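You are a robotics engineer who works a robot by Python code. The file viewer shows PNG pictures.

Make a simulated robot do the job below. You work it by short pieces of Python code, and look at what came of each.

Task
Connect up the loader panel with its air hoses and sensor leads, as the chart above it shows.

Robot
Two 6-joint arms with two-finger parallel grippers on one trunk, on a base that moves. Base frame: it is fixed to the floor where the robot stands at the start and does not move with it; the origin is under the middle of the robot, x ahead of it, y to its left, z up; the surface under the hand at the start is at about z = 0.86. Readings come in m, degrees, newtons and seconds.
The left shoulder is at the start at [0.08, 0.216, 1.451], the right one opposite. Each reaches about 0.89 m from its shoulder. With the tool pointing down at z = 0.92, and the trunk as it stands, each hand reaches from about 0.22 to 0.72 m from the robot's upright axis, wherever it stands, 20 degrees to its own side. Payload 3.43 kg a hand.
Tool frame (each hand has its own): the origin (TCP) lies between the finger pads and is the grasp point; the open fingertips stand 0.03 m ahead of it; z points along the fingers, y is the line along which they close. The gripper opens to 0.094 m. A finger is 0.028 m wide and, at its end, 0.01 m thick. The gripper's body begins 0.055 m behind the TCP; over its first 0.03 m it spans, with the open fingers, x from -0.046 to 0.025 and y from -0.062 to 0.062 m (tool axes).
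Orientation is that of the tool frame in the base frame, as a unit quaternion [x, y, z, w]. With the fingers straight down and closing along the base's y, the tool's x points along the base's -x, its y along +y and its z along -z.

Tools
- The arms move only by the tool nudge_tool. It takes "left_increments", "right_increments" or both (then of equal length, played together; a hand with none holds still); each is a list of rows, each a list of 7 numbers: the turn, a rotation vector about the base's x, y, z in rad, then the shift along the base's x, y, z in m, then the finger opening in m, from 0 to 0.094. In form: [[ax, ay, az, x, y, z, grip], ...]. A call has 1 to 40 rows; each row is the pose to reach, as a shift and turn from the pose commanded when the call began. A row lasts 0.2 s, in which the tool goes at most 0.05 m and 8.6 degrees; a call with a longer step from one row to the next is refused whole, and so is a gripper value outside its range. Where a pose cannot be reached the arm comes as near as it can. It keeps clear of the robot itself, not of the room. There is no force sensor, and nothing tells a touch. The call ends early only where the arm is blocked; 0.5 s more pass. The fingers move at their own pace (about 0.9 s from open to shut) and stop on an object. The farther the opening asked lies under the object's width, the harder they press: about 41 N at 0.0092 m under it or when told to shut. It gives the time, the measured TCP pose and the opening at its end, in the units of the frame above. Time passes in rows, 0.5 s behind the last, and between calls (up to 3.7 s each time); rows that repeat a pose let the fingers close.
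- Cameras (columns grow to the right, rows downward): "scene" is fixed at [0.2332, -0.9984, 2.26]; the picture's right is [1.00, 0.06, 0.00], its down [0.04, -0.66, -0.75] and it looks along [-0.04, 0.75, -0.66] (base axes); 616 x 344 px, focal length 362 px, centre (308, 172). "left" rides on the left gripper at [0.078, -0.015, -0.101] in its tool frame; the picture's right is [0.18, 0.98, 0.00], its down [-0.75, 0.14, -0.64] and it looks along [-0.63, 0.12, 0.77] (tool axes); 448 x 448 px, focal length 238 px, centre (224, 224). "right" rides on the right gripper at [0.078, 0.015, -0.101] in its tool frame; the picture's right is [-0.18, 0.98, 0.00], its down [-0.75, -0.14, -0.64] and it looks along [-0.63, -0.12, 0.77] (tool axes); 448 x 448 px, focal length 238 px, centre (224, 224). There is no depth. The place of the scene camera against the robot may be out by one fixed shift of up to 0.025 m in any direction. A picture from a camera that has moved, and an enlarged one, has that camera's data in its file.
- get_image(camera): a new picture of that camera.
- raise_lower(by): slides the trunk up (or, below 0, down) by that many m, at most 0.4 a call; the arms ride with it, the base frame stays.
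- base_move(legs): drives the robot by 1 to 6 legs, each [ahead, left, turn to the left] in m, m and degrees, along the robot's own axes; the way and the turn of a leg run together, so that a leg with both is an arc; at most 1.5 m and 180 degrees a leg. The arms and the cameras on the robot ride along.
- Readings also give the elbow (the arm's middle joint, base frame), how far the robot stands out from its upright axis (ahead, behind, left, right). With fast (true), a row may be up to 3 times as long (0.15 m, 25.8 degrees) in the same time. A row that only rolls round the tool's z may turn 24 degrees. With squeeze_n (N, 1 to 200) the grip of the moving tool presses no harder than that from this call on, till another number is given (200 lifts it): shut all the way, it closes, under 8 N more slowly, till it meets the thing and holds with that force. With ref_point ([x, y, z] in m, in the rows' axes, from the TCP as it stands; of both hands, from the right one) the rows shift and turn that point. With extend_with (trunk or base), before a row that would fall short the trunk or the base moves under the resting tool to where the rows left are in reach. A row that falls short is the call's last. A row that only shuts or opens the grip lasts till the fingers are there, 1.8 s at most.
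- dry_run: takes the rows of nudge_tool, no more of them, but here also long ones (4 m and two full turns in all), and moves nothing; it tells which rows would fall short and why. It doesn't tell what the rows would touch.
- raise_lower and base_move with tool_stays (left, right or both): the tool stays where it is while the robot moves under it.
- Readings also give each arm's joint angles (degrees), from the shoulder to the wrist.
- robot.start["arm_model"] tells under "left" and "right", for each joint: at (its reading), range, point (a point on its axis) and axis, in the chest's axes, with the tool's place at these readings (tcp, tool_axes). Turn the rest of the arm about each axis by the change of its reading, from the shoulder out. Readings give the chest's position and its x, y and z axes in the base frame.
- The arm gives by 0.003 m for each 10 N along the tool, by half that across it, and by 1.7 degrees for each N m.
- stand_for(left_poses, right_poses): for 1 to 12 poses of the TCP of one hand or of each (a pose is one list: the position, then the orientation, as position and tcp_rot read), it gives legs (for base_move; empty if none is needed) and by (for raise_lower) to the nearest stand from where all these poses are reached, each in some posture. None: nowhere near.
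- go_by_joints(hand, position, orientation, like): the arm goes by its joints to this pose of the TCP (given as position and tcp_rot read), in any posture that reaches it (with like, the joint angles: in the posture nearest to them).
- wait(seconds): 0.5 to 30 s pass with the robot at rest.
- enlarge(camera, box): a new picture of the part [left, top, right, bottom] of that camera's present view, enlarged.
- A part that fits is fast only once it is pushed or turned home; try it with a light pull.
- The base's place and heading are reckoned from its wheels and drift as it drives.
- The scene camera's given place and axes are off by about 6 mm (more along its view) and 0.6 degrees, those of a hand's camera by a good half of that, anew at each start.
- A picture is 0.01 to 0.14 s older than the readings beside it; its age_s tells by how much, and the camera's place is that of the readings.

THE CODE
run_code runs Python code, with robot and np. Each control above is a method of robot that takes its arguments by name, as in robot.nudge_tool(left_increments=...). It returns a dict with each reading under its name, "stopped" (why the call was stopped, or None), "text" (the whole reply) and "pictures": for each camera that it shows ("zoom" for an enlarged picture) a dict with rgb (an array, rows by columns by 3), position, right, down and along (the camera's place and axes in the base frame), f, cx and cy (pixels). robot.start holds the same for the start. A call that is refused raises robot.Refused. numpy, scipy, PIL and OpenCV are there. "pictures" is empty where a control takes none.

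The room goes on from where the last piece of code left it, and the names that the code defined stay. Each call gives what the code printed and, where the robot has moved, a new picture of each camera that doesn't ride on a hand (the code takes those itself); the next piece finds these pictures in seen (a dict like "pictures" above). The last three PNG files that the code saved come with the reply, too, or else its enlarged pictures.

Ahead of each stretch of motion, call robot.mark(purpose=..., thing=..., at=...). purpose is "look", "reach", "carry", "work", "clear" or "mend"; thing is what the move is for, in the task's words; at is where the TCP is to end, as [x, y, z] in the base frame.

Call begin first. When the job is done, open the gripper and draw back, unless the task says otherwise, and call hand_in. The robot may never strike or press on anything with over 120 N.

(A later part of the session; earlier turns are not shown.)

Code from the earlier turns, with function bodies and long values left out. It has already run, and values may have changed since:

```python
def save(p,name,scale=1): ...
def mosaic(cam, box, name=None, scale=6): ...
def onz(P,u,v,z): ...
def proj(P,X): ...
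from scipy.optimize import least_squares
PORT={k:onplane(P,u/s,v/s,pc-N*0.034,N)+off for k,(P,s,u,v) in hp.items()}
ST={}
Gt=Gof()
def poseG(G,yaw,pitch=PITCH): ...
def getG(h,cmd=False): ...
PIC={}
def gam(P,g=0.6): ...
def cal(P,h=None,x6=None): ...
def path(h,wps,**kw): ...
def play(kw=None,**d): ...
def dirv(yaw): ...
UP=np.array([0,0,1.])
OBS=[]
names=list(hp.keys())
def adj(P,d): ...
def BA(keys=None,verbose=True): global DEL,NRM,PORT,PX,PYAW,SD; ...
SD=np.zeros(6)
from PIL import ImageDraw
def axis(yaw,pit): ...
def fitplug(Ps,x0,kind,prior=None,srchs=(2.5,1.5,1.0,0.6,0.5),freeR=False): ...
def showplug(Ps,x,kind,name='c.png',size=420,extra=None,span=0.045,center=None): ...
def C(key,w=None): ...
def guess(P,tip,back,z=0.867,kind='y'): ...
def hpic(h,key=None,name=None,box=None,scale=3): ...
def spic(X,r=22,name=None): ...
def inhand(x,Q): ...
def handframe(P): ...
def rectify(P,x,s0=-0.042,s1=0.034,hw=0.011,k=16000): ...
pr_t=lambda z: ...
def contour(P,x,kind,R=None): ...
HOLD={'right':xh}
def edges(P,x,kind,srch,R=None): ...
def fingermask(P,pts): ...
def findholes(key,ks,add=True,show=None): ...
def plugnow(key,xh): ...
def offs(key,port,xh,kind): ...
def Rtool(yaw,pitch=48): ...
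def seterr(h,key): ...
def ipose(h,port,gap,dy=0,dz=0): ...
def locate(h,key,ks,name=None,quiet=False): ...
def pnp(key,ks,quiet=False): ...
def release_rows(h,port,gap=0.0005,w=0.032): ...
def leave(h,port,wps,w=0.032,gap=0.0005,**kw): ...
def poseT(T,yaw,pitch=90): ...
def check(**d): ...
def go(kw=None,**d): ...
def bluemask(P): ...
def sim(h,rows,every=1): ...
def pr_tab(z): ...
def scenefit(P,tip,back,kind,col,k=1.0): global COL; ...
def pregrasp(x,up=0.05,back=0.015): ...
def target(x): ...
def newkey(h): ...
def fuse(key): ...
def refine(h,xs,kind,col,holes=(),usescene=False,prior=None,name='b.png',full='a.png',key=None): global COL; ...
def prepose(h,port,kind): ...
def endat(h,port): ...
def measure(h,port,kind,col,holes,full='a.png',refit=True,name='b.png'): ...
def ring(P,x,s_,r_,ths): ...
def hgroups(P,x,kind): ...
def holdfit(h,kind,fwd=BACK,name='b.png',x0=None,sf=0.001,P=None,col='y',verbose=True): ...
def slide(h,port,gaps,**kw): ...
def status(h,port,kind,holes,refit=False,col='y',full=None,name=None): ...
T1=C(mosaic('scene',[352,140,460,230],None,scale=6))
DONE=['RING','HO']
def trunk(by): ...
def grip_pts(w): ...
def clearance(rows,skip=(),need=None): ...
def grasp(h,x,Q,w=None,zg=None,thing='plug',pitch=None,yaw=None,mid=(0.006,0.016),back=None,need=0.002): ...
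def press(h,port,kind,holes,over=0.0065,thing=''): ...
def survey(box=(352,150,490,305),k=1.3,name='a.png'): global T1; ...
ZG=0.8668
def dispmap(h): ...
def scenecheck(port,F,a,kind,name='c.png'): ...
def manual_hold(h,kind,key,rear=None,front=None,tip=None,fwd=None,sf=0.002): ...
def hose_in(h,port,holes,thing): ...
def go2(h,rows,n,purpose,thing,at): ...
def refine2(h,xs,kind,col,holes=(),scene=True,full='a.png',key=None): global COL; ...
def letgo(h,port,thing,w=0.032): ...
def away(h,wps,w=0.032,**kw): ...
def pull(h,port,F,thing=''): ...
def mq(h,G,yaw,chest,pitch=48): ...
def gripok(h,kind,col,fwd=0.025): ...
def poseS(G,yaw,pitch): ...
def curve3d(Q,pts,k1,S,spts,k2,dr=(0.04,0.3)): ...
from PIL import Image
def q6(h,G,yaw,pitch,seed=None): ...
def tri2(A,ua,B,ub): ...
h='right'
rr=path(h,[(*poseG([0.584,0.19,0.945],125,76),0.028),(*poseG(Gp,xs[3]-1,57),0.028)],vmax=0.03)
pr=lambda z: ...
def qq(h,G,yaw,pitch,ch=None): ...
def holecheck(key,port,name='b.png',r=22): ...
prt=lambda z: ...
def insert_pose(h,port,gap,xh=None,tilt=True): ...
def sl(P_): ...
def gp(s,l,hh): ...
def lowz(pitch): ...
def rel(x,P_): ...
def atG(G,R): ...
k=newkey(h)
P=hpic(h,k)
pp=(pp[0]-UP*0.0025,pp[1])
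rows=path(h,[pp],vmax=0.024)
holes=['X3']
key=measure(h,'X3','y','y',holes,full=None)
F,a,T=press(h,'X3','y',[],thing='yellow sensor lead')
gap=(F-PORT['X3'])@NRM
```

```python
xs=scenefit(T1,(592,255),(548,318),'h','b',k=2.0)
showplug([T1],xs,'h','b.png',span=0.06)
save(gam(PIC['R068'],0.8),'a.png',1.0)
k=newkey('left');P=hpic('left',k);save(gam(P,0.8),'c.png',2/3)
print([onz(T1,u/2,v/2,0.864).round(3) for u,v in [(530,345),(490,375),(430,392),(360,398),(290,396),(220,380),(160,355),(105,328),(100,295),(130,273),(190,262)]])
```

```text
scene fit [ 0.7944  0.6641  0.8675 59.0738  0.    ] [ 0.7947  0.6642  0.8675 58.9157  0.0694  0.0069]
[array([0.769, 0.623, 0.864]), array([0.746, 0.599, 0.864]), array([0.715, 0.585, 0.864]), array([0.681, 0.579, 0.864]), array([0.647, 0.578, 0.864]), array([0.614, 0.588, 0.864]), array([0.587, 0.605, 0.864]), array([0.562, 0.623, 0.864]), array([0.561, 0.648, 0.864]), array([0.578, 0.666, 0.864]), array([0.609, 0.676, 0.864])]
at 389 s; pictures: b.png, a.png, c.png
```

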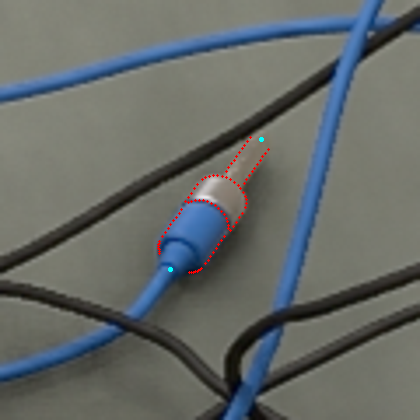

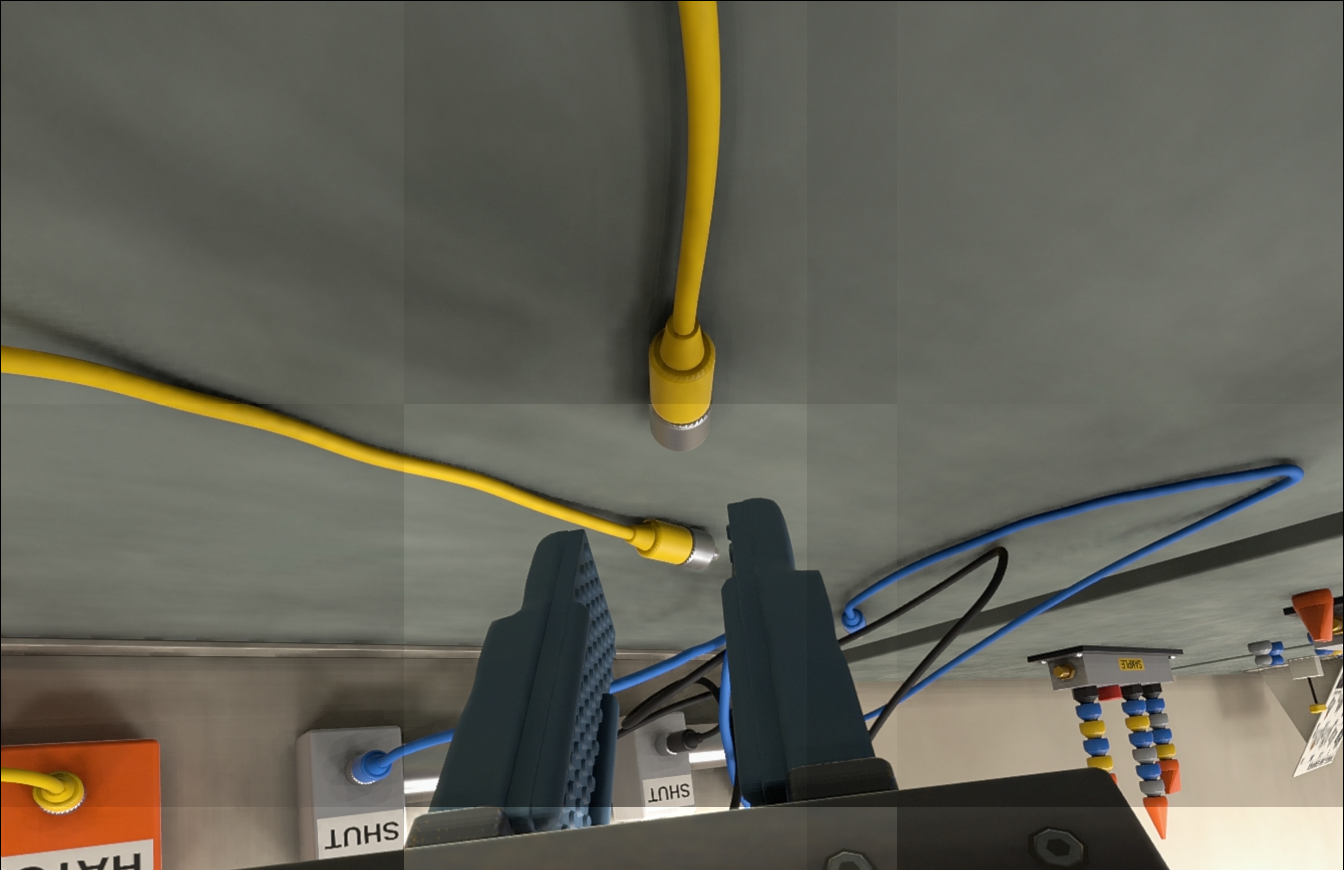

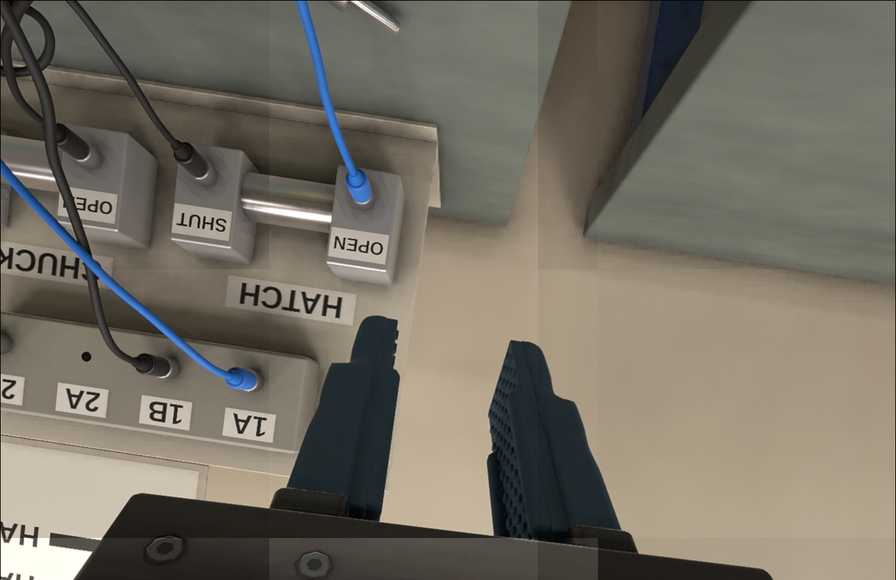

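```python
fuse(k);Q=C(k)
ho=[(692,188),(640,189),(580,197),(520,209),(460,224),(400,239),(330,251),(260,260),(190,262)]
for X,e in curve3d(Q,[(348,160),(330,115),(318,70),(303,5)],1.5,T1,ho,2.0,dr=(0.1,0.45)): print('HO',X.round(3),round(e,1))
h2=[(820,128),(770,135),(720,160),(660,195),(600,237),(540,272),(470,313),(400,345),(320,365)]
for X,e in curve3d(Q,[(130,362),(100,320),(85,260),(60,190),(48,110),(25,50),(5,10)],1.5,T1,h2,2.0,dr=(0.1,0.45)): print('H2',X.round(3),round(e,1))
b1=[(790,47),(745,55),(710,88),(675,140),(648,200),(630,260),(612,330),(590,390),(560,440),(495,500)]
for X,e in curve3d(Q,[(220,373),(180,343),(130,302),(85,260),(40,210),(5,168)],1.5,T1,b1,2.0,dr=(0.1,0.45)): print('B1',X.round(3),round(e,1))
Q8=C('R068')
for X,e in curve3d(Q8,[(875,735),(920,672),(965,620),(998,575),(1000,550)],1,T1,h2,2.0,dr=(0.1,0.5)): print('H2u',X.round(3),round(e,1))
for X,e in curve3d(Q8,[(975,562),(930,592),(890,618),(850,640)],1,T1,[(320,365),(345,350),(390,341),(440,338),(490,347),(540,368),(575,395)],2.0,dr=(0.1,0.5)): print('H2l',X.round(3),round(e,1))
for X,e in curve3d(Q8,[(870,716),(950,665),(1050,605),(1150,548),(1250,497)],1,T1,ho+[(130,273),(100,295)],2.0,dr=(0.1,0.6)): print('HO',X.round(3),round(e,1))
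G=xs[:3]-dirv(xs[3])*0.025;G[2]=ZG
print(G,[qq('left',G+UP*u_,xs[3],p_) for u_ in (0,0.1,0.2) for p_ in (48,54)])
```

```text
tcp-cam [-0.7 -1.   0. ]
HO [0.829 0.667 0.93 ] 0.1
HO [0.794 0.664 0.927] 0.2
HO [0.772 0.662 0.921] 0.1
HO [0.747 0.661 0.913] 0.1
H2 [0.843 0.547 1.064] 0.0
H2 [0.81  0.549 1.045] 0.1
H2 [0.789 0.554 1.018] 0.2
H2 [0.768 0.555 0.993] 0.2
H2 [0.751 0.561 0.968] 0.1
H2 [0.738 0.562 0.954] 0.2
H2 [0.729 0.562 0.946] 0.3
B1 [0.836 0.605 1.063] 0.0
B1 [0.811 0.593 1.05 ] 0.3
B1 [0.795 0.574 1.035] 0.3
B1 [0.785 0.557 1.019] 0.1
B1 [0.777 0.54  1.001] 0.2
B1 [0.772 0.526 0.986] 0.3
H2u [0.718 0.553 0.946] 0.1
H2u [0.692 0.558 0.92 ] 0.1
H2u [0.672 0.568 0.9  ] 0.1
H2u [0.659 0.582 0.882] 0.1
H2u [0.664 0.599 0.867] 0.2
H2l [0.685 0.616 0.864] 0.1
H2l [0.711 0.614 0.873] 0.1
H2l [0.729 0.601 0.883] 0.1
H2l [0.745 0.584 0.892] 0.1
HO [0.793 0.66  0.929] 0.1
HO [0.732 0.66  0.908] 0.1
HO [0.67  0.659 0.888] 0.2
HO [0.622 0.669 0.871] 0.1
HO [0.581 0.669 0.861] 0.1
[0.7818 0.6427 0.8668] [(90, -84), (90, -87), (102, -97), (100, -101), (108, -109), (106, -114)]
at 389 s; pictures: none, as the robot has not moved
```

```python
hr='right';hl='left'
wr=[poseG([0.76,0.06,1.13],-5,46),poseG([0.66,-0.14,1.13],-25,40),poseG([0.57,-0.30,1.11],-40,36)]
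Gp=G-dirv(xs[3])*0.028;Gp[2]=0.898
rl=path(hl,[(*poseG([0.705,0.66,1.04],28,45),0.028),(*poseG([0.745,0.605,0.96],54,50),0.026),(*poseG(Gp,xs[3],50),0.025)],vmax=0.028)
rr=away(hr,wr);sim(hr,rr,4);sim(hl,rl,3);clearance(rl,need=0.01);check(left=rl,right=rr)
play(right=letgo(hr,'X3','yellow sensor lead'))
robot.mark(purpose='reach',thing='blue hose (HATCH OPEN), free plug',at=target(xs))
go(left=rl,right=away(hr,wr))
h=hl
x,Q=refine2(h,xs,'h','b',scene=False)
survey(box=(376,140,486,280),k=1.3,name='c.png')
```

```text
0 [  -1.   37.    0.  103.    1. -103.   -0.] 0.0 elbow [0.5  0.09 1.05]
4 [   6.   26.    0.  135.   -3. -115.    1.] 0.002 elbow [0.44 0.07 1.01]
5 [  10.   24.    0.  138.   -2. -115.    0.] 0.002 elbow [0.43 0.06 1.  ]
8 [  28.   21.    0.  141.    4. -113.   -2.] 0.0 elbow [0.4  0.01 1.  ]
12 [  51.   18.    0.  137.   12. -103.   -6.] 0.0 elbow [ 0.35 -0.03  0.99]
14 [ 57.  18.   0. 135.  14. -99.  -8.] 0.0 elbow [ 0.33 -0.03  0.99]
0 [ 41.  11.   0. 130.  33. -96. -25.] 0.0 elbow [0.33 0.59 0.97]
3 [ 21.   9.   0. 135.   2. -97.  -1.] 0.0 elbow [0.34 0.55 0.97]
6 [   3.   13.    0.  127.  -23. -101.   23.] 0.0 elbow [0.37 0.53 0.98]
9 [ -4.  16.   0. 109. -34. -99.  46.] 0.0 elbow [0.39 0.51 0.98]
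12 [ -3.  16.   0.  98. -35. -92.  54.] 0.0 elbow [0.39 0.51 0.98]
clearance (0.0585, 'HO', 12, array([-0.014 , -0.0225,  0.0295]))
Traceback (most recent call last):
  File "code187", line 5, in <module>
    rr=away(hr,wr);sim(hr,rr,4);sim(hl,rl,3);clearance(rl,need=0.01);check(left=rl,right=rr)
                                                                     ~~~~~^^^^^^^^^^^^^^^^^^
  File "code30", line 8, in check
    if 'every row is in reach' not in t: raise RuntimeError(t)
                                         ^^^^^^^^^^^^^^^^^^^^^
RuntimeError: right hand would fall short: row 5, 6 (row 5: joint 5 at its end (1 is at the shoulder); short by 0.011 m and 1.0 degrees; another posture of the arm reaches the last pose; with extend_with the robot looks for a place from which the rows are in reach)
at 389 s; pictures: scene
```

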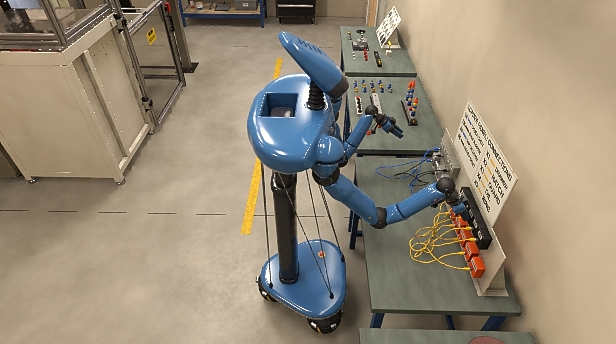

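```python
wr=[poseG([0.77,0.06,1.115],-5,41),poseG([0.66,-0.14,1.11],-25,36),poseG([0.57,-0.30,1.10],-40,34)]
rr=away(hr,wr);check(left=rl,right=rr)
play(right=letgo(hr,'X3','yellow sensor lead'))
robot.mark(purpose='reach',thing='blue hose (HATCH OPEN), free plug',at=target(xs))
go(left=rl,right=away(hr,wr))
h=hl
x,Q=refine2(h,xs,'h','b',scene=False)
survey(box=(376,140,486,280),k=1.3,name='c.png')
```

```text
right t 389.7 G [0.8751 0.1074 1.0648] meas-cmd [0.1469 2.3153 2.4996] (np.float64(2.14), np.float64(53.89), np.float64(-0.09)) w 0.0323 q [-1.5, 36.9, 0.0, 98.8, 0.3, -99.8, -0.4]
left t 393.1 G [0.7676 0.617  0.8996] meas-cmd [ 0.251  -1.7666  1.5805] (np.float64(58.66), np.float64(50.23), np.float64(-0.09)) w 0.0254 q [-2.9, 16.4, 0.0, 98.1, -34.1, -92.2, 53.2]
right t 393.1 G [ 0.572 -0.298  1.101] meas-cmd [1.988  1.9846 1.0253] (np.float64(-40.13), np.float64(34.37), np.float64(-0.12)) w 0.0325 q [56.7, 15.2, 0.0, 134.9, 13.6, -95.4, -8.2]
tcp-cam [ 1.6 -1.1  0.8]
L076 hand fit [ 0.7944  0.6656  0.867  57.9558  0.8659  0.0069] moved [-0.2  1.5 -0.5]
at 393 s; pictures: scene, a.png, b.png, c.png
```

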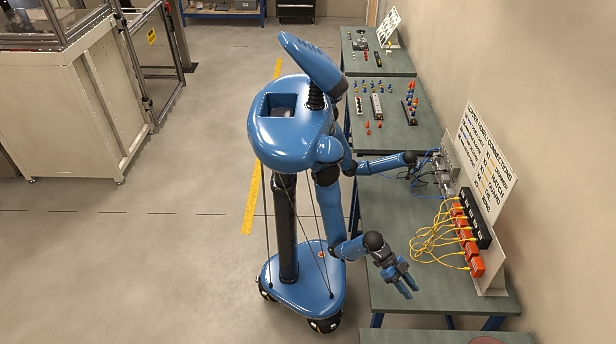

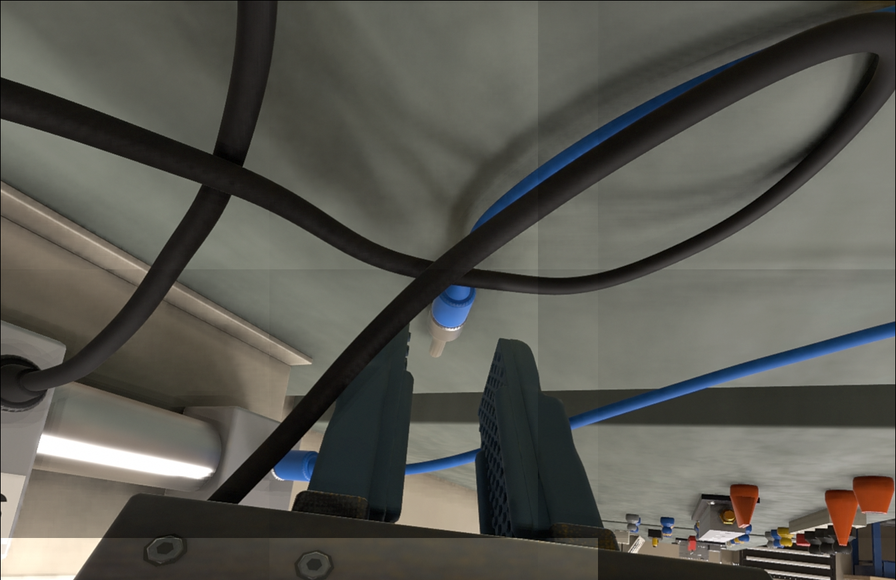

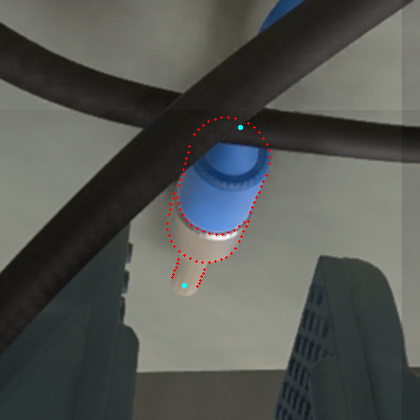

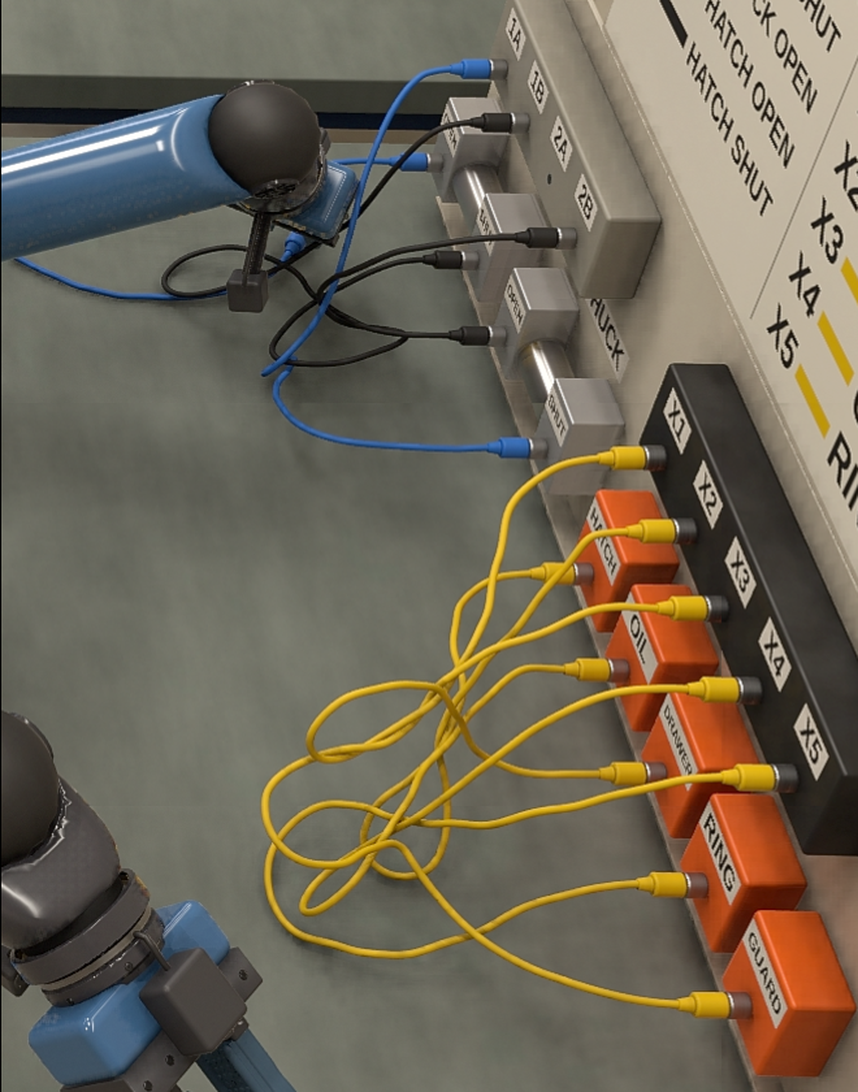

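```python
p,R=Q['tp'];errG=((p+R@Gt)-getG(h,True))*0.7
xm=(x[:5]+xs[:5])/2
Gg=xm[:3]-dirv(xm[3])*0.0248;Gg[2]=ZG
tp=poseG(Gg-errG,xm[3],49)
rows=path(h,[(*poseG(Gg-errG+UP*0.015-dirv(xm[3])*0.007,xm[3],49.5),0.025),(*tp,0.025)],vmax=0.02)
go(left=rows)
P=hpic(h,box=[170,135,278,215],scale=6);Qh=handframe(P);COL='b'
xh2=fitplug([Qh],[0.025,0,0.001,0,1],'h',prior=lambda z:np.array([z[1]/0.005,z[3]/10.0,(z[4]-1)/2]),srchs=(4,3,2,1.5,1));print(xh2)
showplug([Qh],xh2,'h','b.png',size=600,span=0.028,center=np.array([0.000,0,0.000]))
S_=spic(getG(h),r=14);save(gam(S_,0.7),'c.png',3)
```

```text
left t 394.4 G [0.7824 0.6446 0.8671] meas-cmd [ 0.4939 -0.0447  1.1283] (np.float64(58.17), np.float64(49.34), np.float64(-0.12)) w 0.0254 q [0.4, 16.9, 0.0, 91.0, -33.6, -84.2, 54.0]
[0.0226 0.0007 0.0008 1.6525 0.5277 0.007 ]
at 394 s; pictures: scene, b.png, c.png
```

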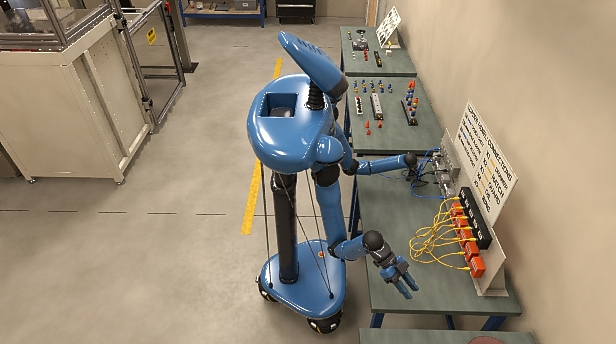

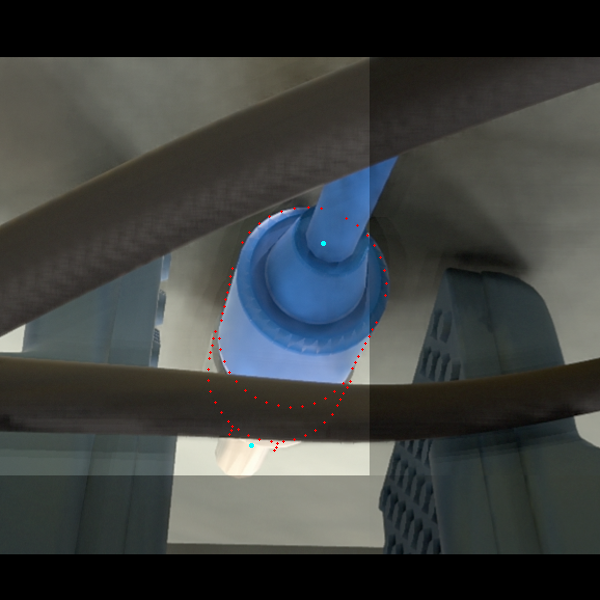

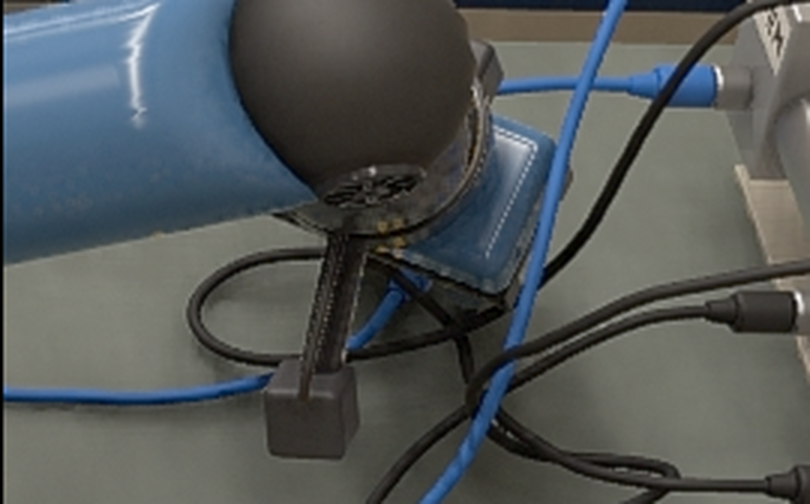

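```python
g=getG(h,True)-dirv(xm[3])*0.0017;tp=poseG(g,xm[3]+0.5,49)
go(left=[(*tp,0.022),(*tp,0.0)])
assert 0.0115<ST['left_width']<0.0138
HOLD[h]=np.array([0.0245,0,0.001,0,1.0])
rows=path(h,[poseG([0.768,0.622,0.90],58,49),poseG([0.735,0.60,0.97],48,48),poseG([0.715,0.56,1.04],22,46)],vmax=0.028)
sim(h,rows,3)
robot.mark(purpose='carry',thing='blue hose (HATCH OPEN) to 2A',at=endat(h,'2A'))
go(left=rows)
survey(box=(372,130,462,215),k=1.9)
Image.fromarray(robot.get_image(camera='left')['pictures']['left']['rgb']).resize((784,784),Image.LANCZOS).save('b.png')
```

```text
left t 395.2 G [0.7813 0.6429 0.8664] meas-cmd [ 0.2323 -0.304   0.4467] (np.float64(58.63), np.float64(49.22), np.float64(-0.07)) w 0.0124 q [0.0, 16.9, 0.0, 90.8, -34.0, -84.6, 54.7]
0 [ -1.  17.   0.  93. -34. -86.  54.] 0.0 elbow [0.39 0.52 0.99]
3 [ -4.  13.   0. 110. -33. -95.  44.] 0.0 elbow [0.37 0.51 0.98]
6 [  -4.   11.    0.  126.  -26. -100.   26.] 0.0 elbow [0.36 0.51 0.97]
9 [  -3.   11.    0.  133.  -17. -103.   14.] 0.0 elbow [0.36 0.51 0.97]
left t 397.6 G [0.7162 0.5604 1.041 ] meas-cmd [1.2098 0.4006 1.0421] (np.float64(21.9), np.float64(46.27), np.float64(-0.22)) w 0.0123 q [-3.0, 11.9, 0.0, 133.3, -17.2, -103.5, 14.4]
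at 398 s; pictures: scene, a.png, b.png
```

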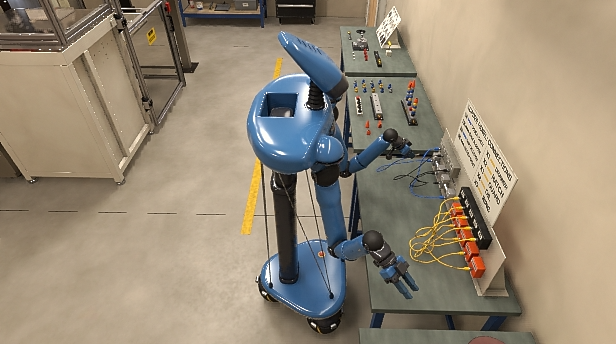

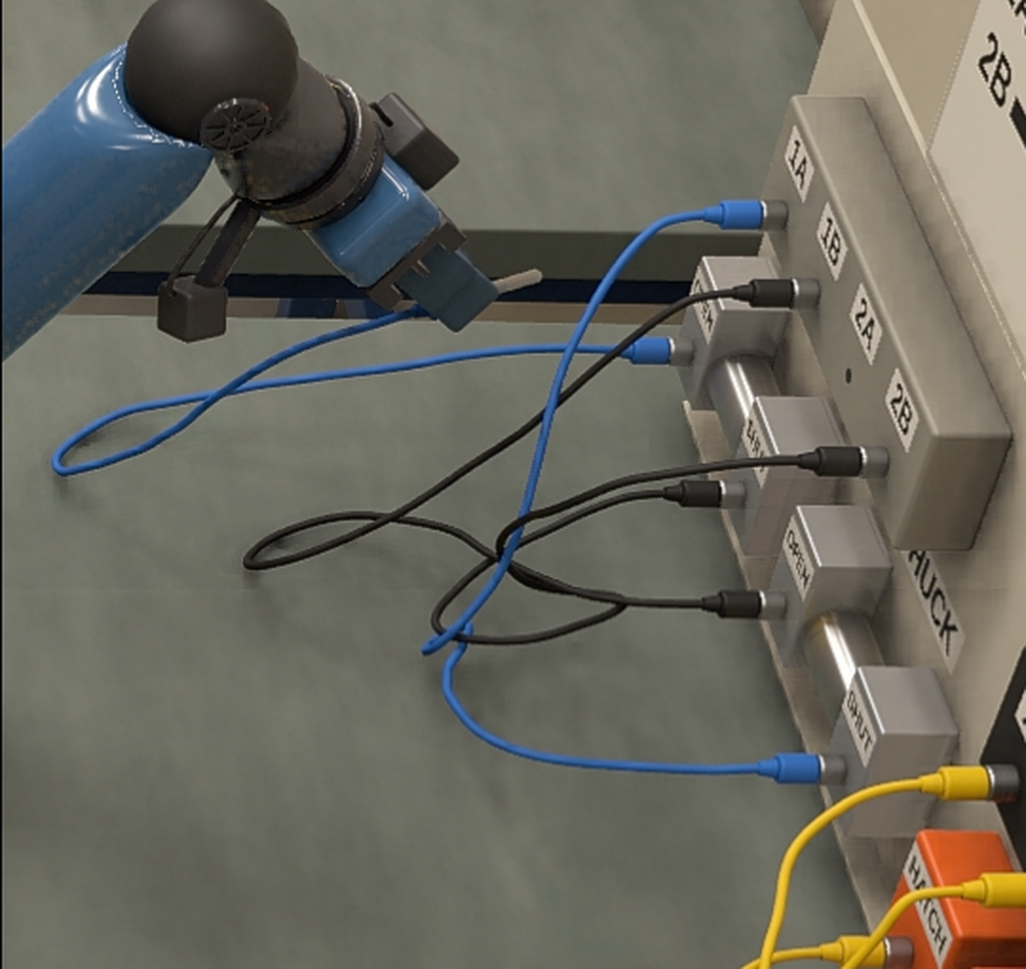

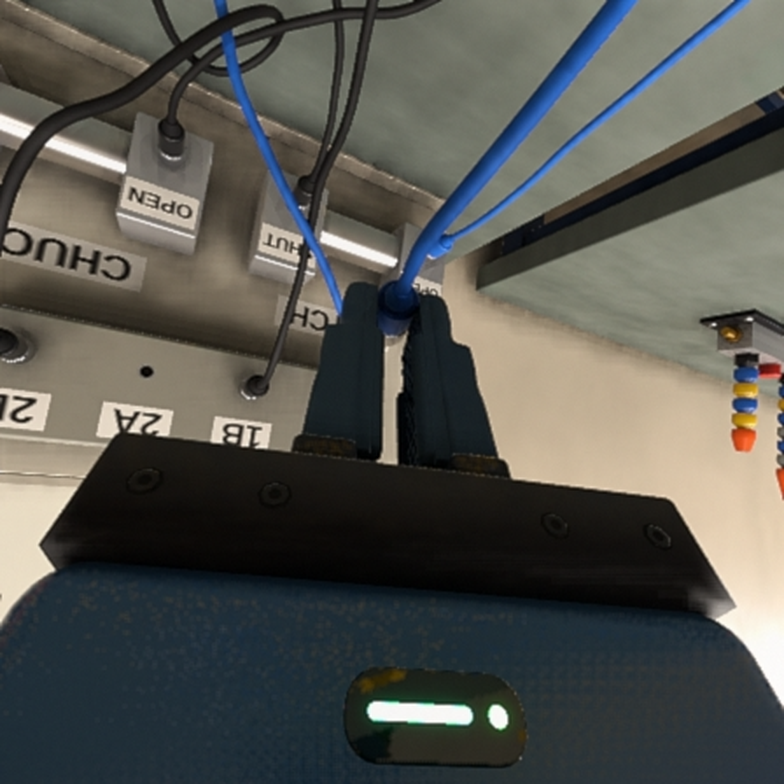

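```python
pp=prepose(h,'2A','h');pp=(pp[0]-UP*0.001,pp[1])
rows=path(h,[poseG([0.745,0.50,1.066],5,47),poseG([0.785,0.482,1.062],2,48.5),pp],vmax=0.028);clearance(rows,need=0.008);sim(h,rows,3)
go(left=rows)
holes=['2A']
x0=HOLD[h].copy()
key=measure(h,'2A','h','b',holes,full=None)
F,a,T=offs(key,'2A',HOLD[h],'h');scenecheck('2A',F,a,'h');holecheck(key,'2A','a.png')
```

```text
clearance (0.0323, '2B', 6, array([-0.014 , -0.0165,  0.0295]))
0 [  -4.   12.    0.  134.  -16. -104.   13.] 0.0 elbow [0.37 0.51 0.98]
3 [  -6.   20.    0.  127.   -7. -105.    5.] 0.0 elbow [0.41 0.5  1.  ]
6 [  -6.   26.    0.  115.   -5. -100.    5.] 0.0 elbow [0.45 0.5  1.01]
left t 399.5 G [0.8155 0.481  1.0573] meas-cmd [-0.8971  1.4907 -1.5611] (np.float64(1.96), np.float64(49.04), np.float64(0.0)) w 0.0124 q [-6.3, 26.6, 0.0, 114.6, -5.4, -100.4, 5.1]
  2A [651.2 632.3] size [10.6 17.2] REJECT
 del [0. 0. 0. 0. 0. 0.] res None
in hand [23.98  0.33  1.1 ] [0.59 1.41] score 10.7 of 16
collar [-46.37  -5.24  -6.74] tip [-16.38  -4.82  -6.51] axis deg [0.8  0.44]
err [ 0.1318  0.3502 -0.8575] [ 0.0583 -0.0231  0.2072]
collar [-46.37  -5.24  -6.74] tip [-16.38  -4.82  -6.51] axis deg [0.8  0.44]
tip drawn at 365 275
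at 400 s; pictures: scene, b.png, c.png, a.png
```

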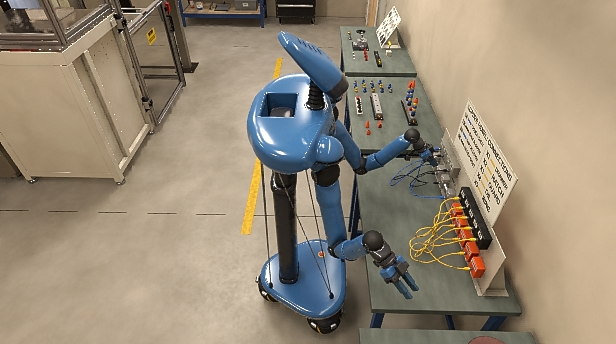

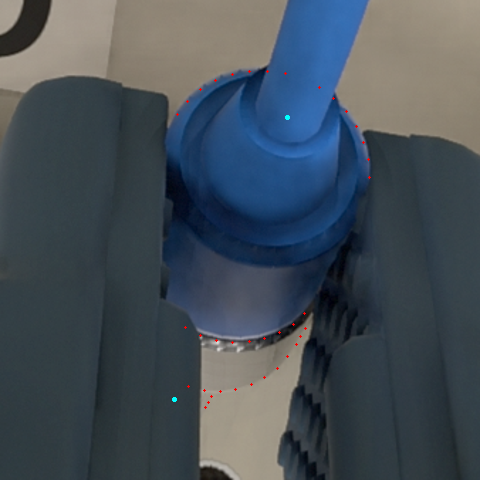

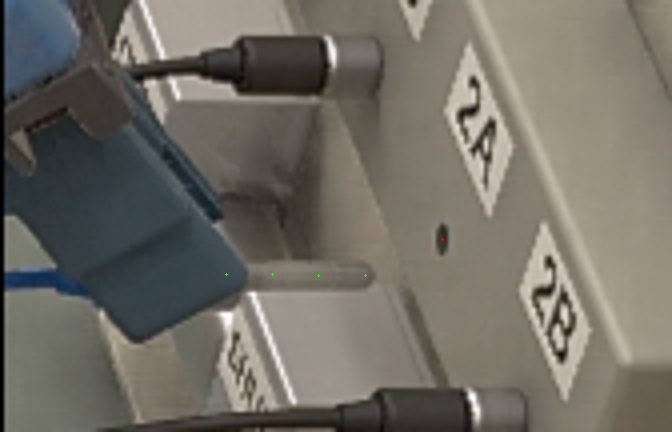

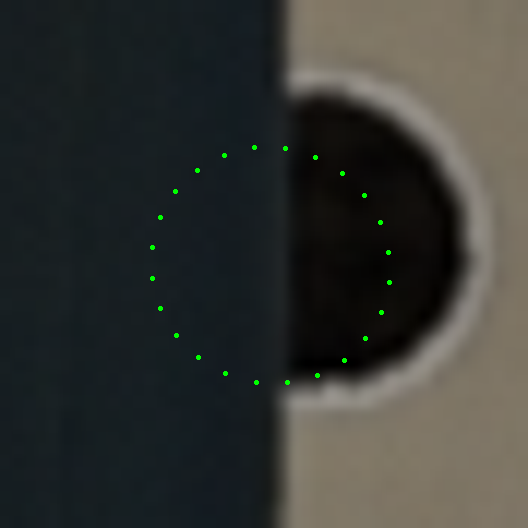

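```python
def manual_hole(key,port,cx,cy,r=22):
    u,v=proj(C(key),PORT[port]);uv=np.array([int(u)-r+cx/12,int(v)-r+cy/12]);Q0=cal(PIC[key])
    f=lambda d:np.concatenate([(proj(adj(Q0,d),PORT[port])-uv)/0.2,d[:3]/0.0012,d[3:]/0.0008])
    s=least_squares(f,np.zeros(6),x_scale=1e-3);DEL[key]=s.x;print('del',(s.x*1000).round(2));seterr(h,key)
manual_hole(key,'2A',321,239)
holecheck(key,'2A','a.png')
F,a,T=offs(key,'2A',HOLD[h],'h');scenecheck('2A',F,a,'h')
H1_=HOLD[h].copy();D=dispmap(h);print('rear drawn',proj(D,H1_[:3]-axis(H1_[3],H1_[4])*0.0291))
manual_hold(h,'h',key,rear=(267,168),front=391,tip=(373,274),fwd=0.0245,sf=0.002)
F,a,T=offs(key,'2A',HOLD[h],'h')
P=hpic(h,box=[187,147,261,221],scale=6);showplug([handframe(P)],HOLD[h],'h','b.png',size=480,span=0.017,center=np.array([0.005,0,0.002]))
```

```text
del [-0.05 -0.34 -0.46  0.29 -0.98  0.69]
err [ 0.4428 -0.6976 -0.1233] [ 0.0551 -0.0426  0.1807]
collar [-46.1   -6.31  -5.99] tip [-16.1   -5.9   -5.75] axis deg [0.77 0.46]
tip drawn at 368 276
rear drawn [266.4266 170.5621]
in hand [24.94  0.23  1.06] [0.16 2.49] res [ 0.2  0.3  0.4  0.4  0.  -0.3  0.7 -0.2  0.7]
collar [-45.14  -6.4   -6.05] tip [-15.15  -6.22  -5.25] axis deg [0.33 1.53]
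at 400 s; pictures: a.png, c.png, b.png
```

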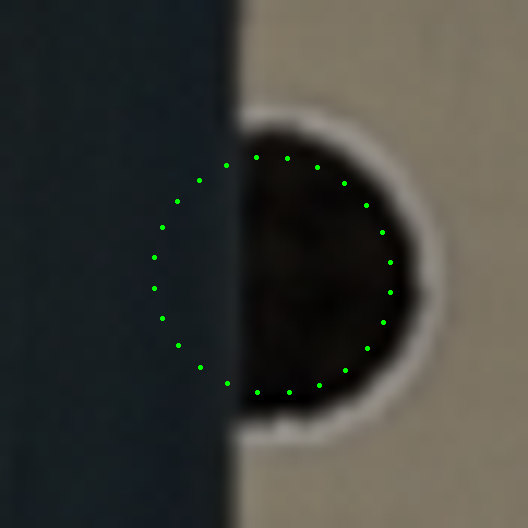

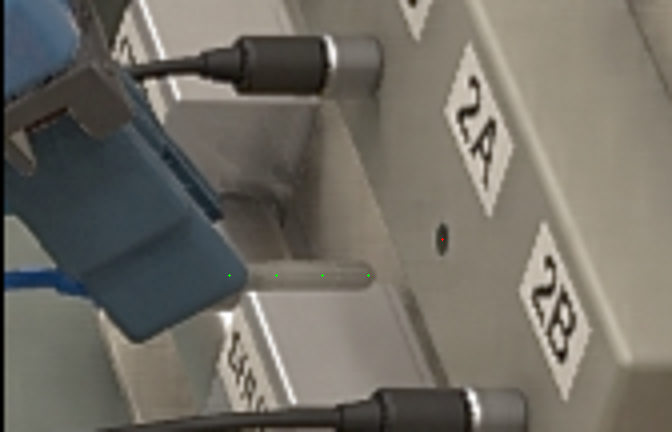

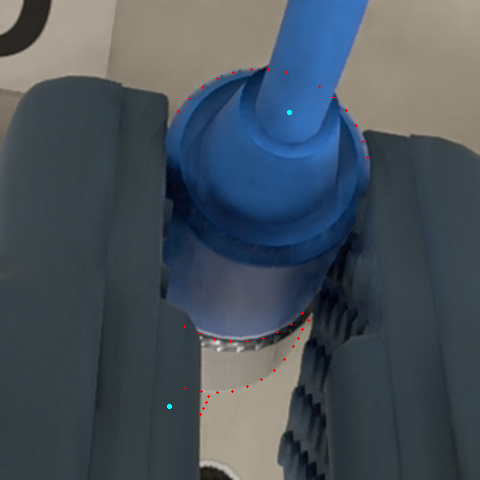

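```python
HOLD[h][4]=2.2
F,a,T=hose_in(h,'2A',[],'blue hose')
gap=(F-PORT['2A'])@NRM
if gap>-0.003: pull(h,'2A',F,'blue hose')
print(DONE,len(DONE))
scenecheck('2A',F,a,'h')
```

```text
left t 401.1 G [0.8404 0.4873 1.0656] meas-cmd [1.1063 0.5344 0.2049] (np.float64(1.45), np.float64(50.59), np.float64(-0.03)) w 0.0123 q [-4.7, 30.9, 0.0, 109.0, -3.8, -100.7, 3.9]
collar [-21.68   0.61  -0.61] tip [ 8.32  0.52 -0.82] axis deg [-0.17 -0.4 ]
err [ 0.7366  0.0268 -0.5574] [-0.0101  0.3541 -0.0678]
 give mm [ 0.3  0.7 -0.4]
left t 402.7 G [0.8626 0.487  1.0665] meas-cmd [-5.2176 -0.6748  1.063 ] (np.float64(1.45), np.float64(51.57), np.float64(-0.02)) w 0.0123 q [-4.3, 34.2, 0.0, 102.9, -3.5, -98.8, 3.9]
collar [-0.74 -0.04 -1.32] tip [29.25 -0.14 -2.  ] axis deg [-0.19 -1.29]
err [-6.7957 -0.8537 -0.8867] [ 0.0607  1.2467 -0.0871]
 give mm [-7.2 -0.2 -0.8]
left t 403.3 G [0.8623 0.4873 1.0654] meas-cmd [ 4.7588 -0.0432  0.005 ] (np.float64(1.34), np.float64(50.59), np.float64(0.01)) w 0.0123 q [-4.5, 33.3, 0.0, 104.6, -3.7, -98.5, 3.9]
PULL moved mm -0.25
['RING', 'HO', 'X5', 'HS', 'CO', '1B', 'CS', '1A', 'OIL', 'X4', '2B', 'HATCH', 'X2', 'DRAWER', 'X1', 'GUARD', 'X3', '2A'] 18
tip drawn at 576 249
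at 403 s; pictures: scene, c.png
```

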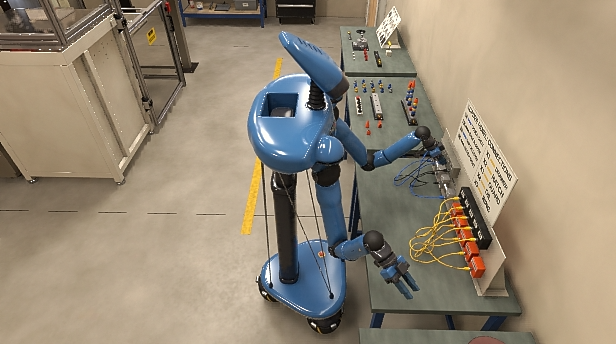

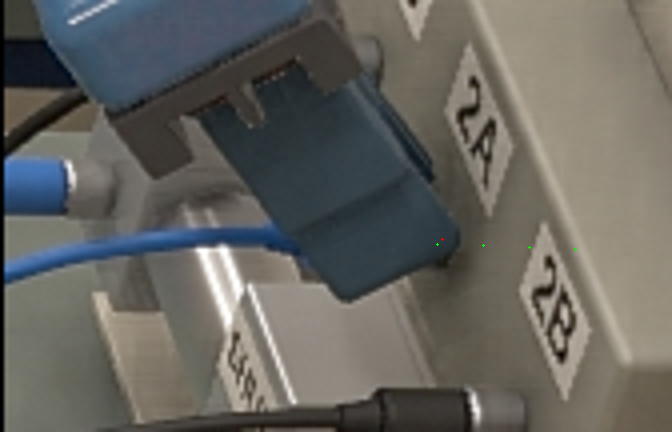

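```python
wl=[poseG([0.76,0.53,1.115],6,41),poseG([0.66,0.70,1.12],20,35)]
rows=away(h,wl);sim(h,rows,3);check(left=rows)
play(left=letgo(h,'2A','blue hose'))
go(left=away(h,wl))
ZA=C(mosaic('scene',[376,140,470,210],None,scale=6));save(gam(ZA,0.8),'a.png',2.2)
ZB=C(mosaic('scene',[404,192,492,280],None,scale=6));save(gam(ZB,0.8),'b.png',2.2)
ZC=C(mosaic('scene',[455,95,520,225],None,scale=6));save(ZC,'c.png',1.4)
```

```text
0 [  -5.   33.    0.  109.   -4. -102.    4.] 0.0 elbow [0.48 0.5  1.04]
3 [  -1.   22.    0.  134.   -6. -106.    3.] 0.0 elbow [0.42 0.52 1.  ]
6 [  13.   14.    0.  146.   -2. -107.    1.] 0.0 elbow [0.38 0.55 0.98]
9 [  27.   12.    0.  147.    6. -104.   -2.] 0.0 elbow [0.36 0.57 0.98]
left t 404.2 G [0.8602 0.4863 1.0669] meas-cmd [-0.3397 -1.1383  1.505 ] (np.float64(1.34), np.float64(50.59), np.float64(0.01)) w 0.0321 q [-4.5, 33.5, 0.0, 104.4, -3.7, -98.5, 3.9]
left t 406.7 G [0.6605 0.7    1.1215] meas-cmd [0.5357 0.0039 1.4591] (np.float64(19.67), np.float64(35.38), np.float64(0.21)) w 0.0321 q [26.5, 13.3, 0.0, 146.3, 5.7, -105.1, -2.6]
at 407 s; pictures: scene, a.png, b.png, c.png
```

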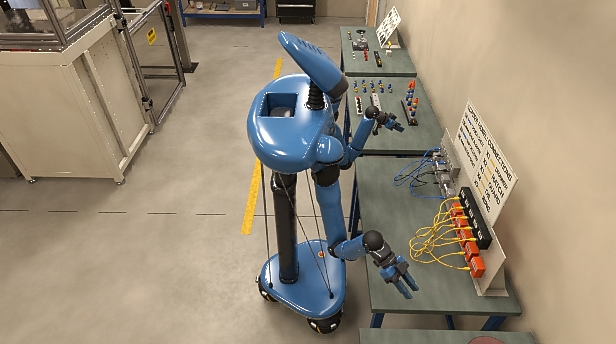

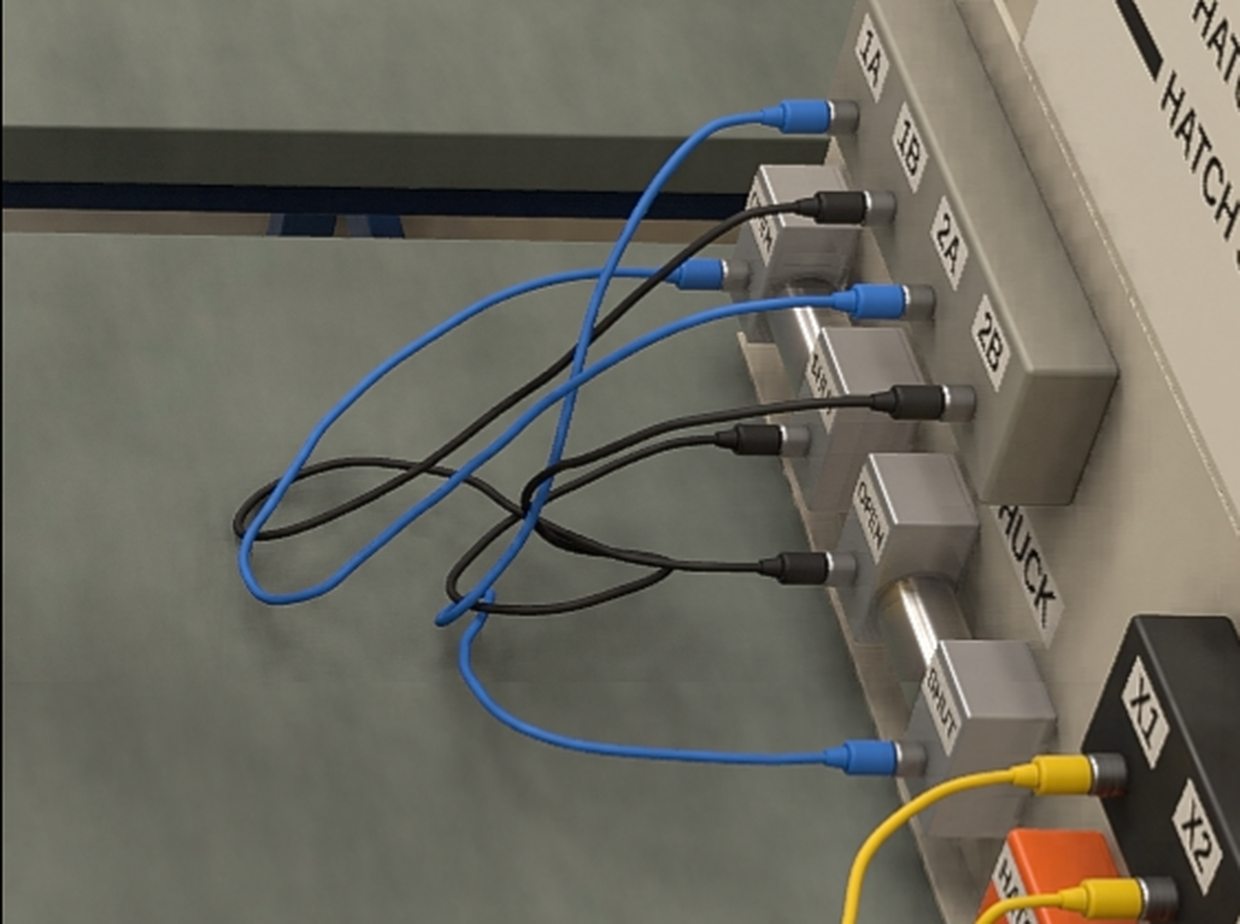

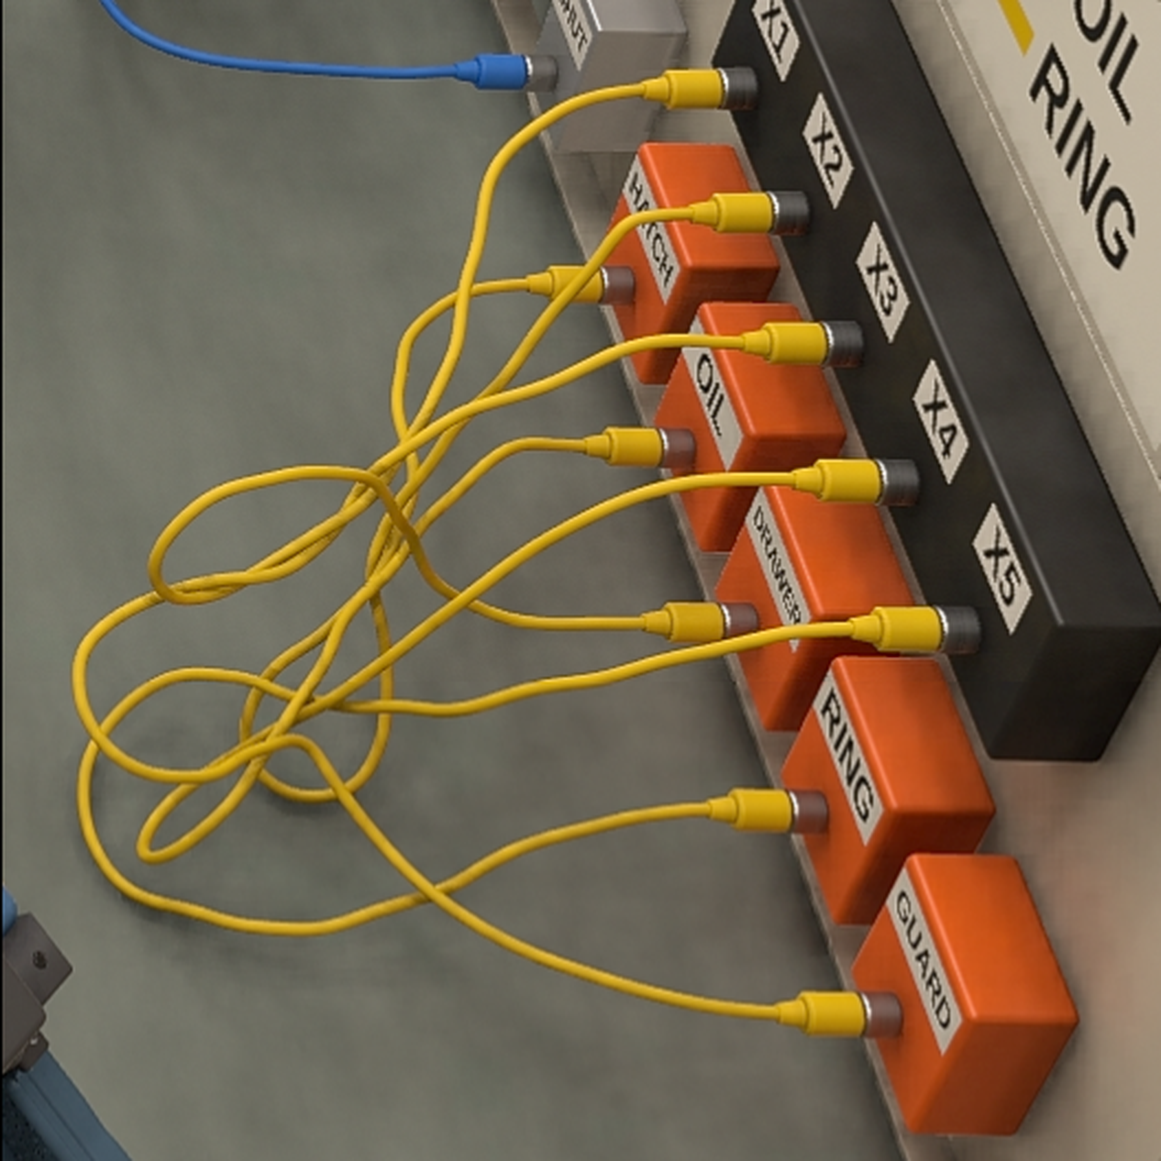

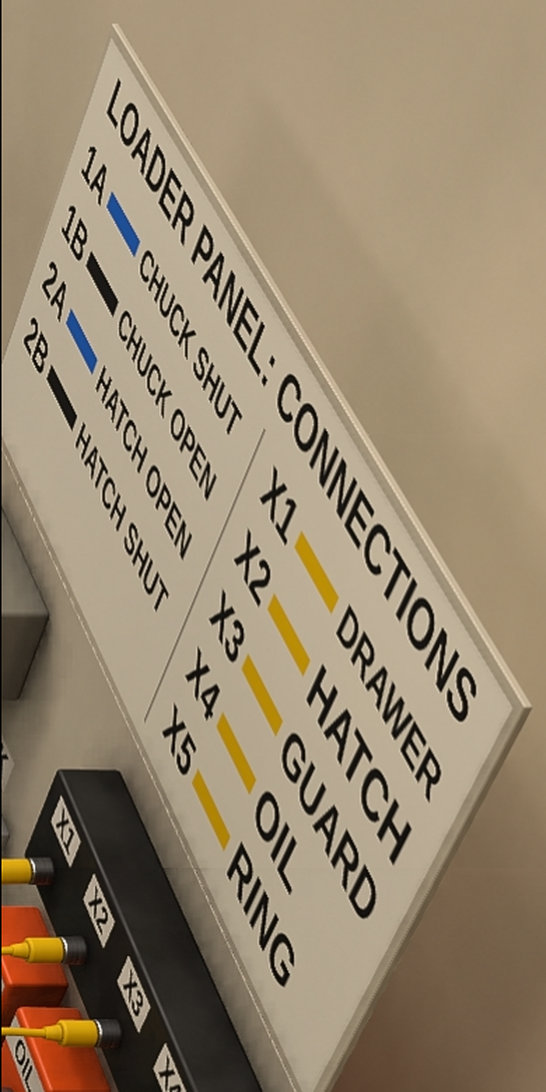

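```python
Uv=np.cross(UP,NRM);tiles=[]
for port in names:
    Sx=spic(PORT[port]-NRM*0.018,r=8)
    o=[o for o in OBS if o[0][0]=='S' and o[1]==port]
    sh=np.array(o[0][2:4])-proj(adj(PIC[o[0][0]],SD),PORT[port]) if o else np.zeros(2)
    c=proj(Sx,PORT[port]-NRM*0.016)+sh;k_=3;W,H=48,24
    im=Image.fromarray(gam(Sx,0.7)['rgb']).crop((int(c[0])-W,int(c[1])-H,int(c[0])+W,int(c[1])+H)).resize((2*W*k_,2*H*k_),Image.BICUBIC);d=ImageDraw.Draw(im)
    for s_,col in ((0,(0,255,0)),(0.0291,(255,0,0))):
        for t in np.linspace(0,2*np.pi,20,endpoint=False):
            u,v=proj(Sx,PORT[port]-NRM*s_+0.007*(np.cos(t)*Uv+np.sin(t)*UP))+sh;u=(u-int(c[0])+W)*k_;v=(v-int(c[1])+H)*k_;d.ellipse([u-0.8,v-0.8,u+0.8,v+0.8],fill=col)
    d.text((4,4),port,fill=(255,255,255));tiles.append(im)
M=Image.new('RGB',(288*4,144*5))
for i,t in enumerate(tiles): M.paste(t,((i%4)*288,(i//4)*144))
M.save('a.png');print(ST['left_width'],ST['right_width'])
```

```text
0.0321 0.0325
at 407 s; pictures: a.png
```

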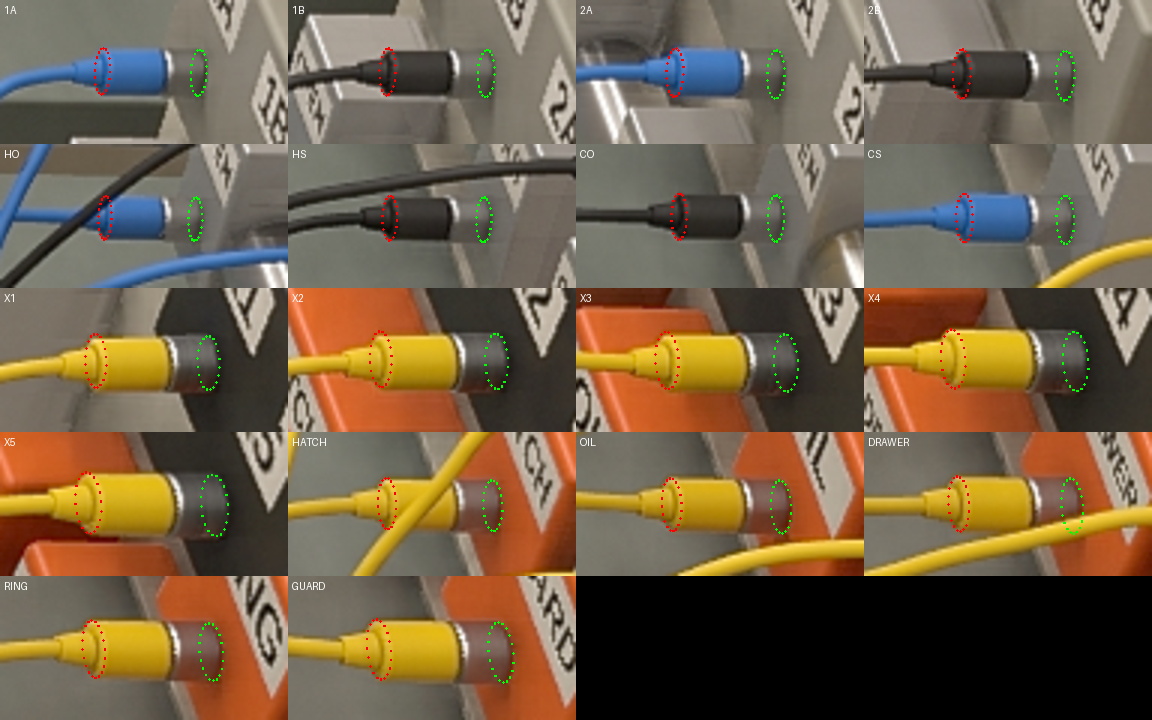

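Request:
hand_in()

```text
Handed in.
```

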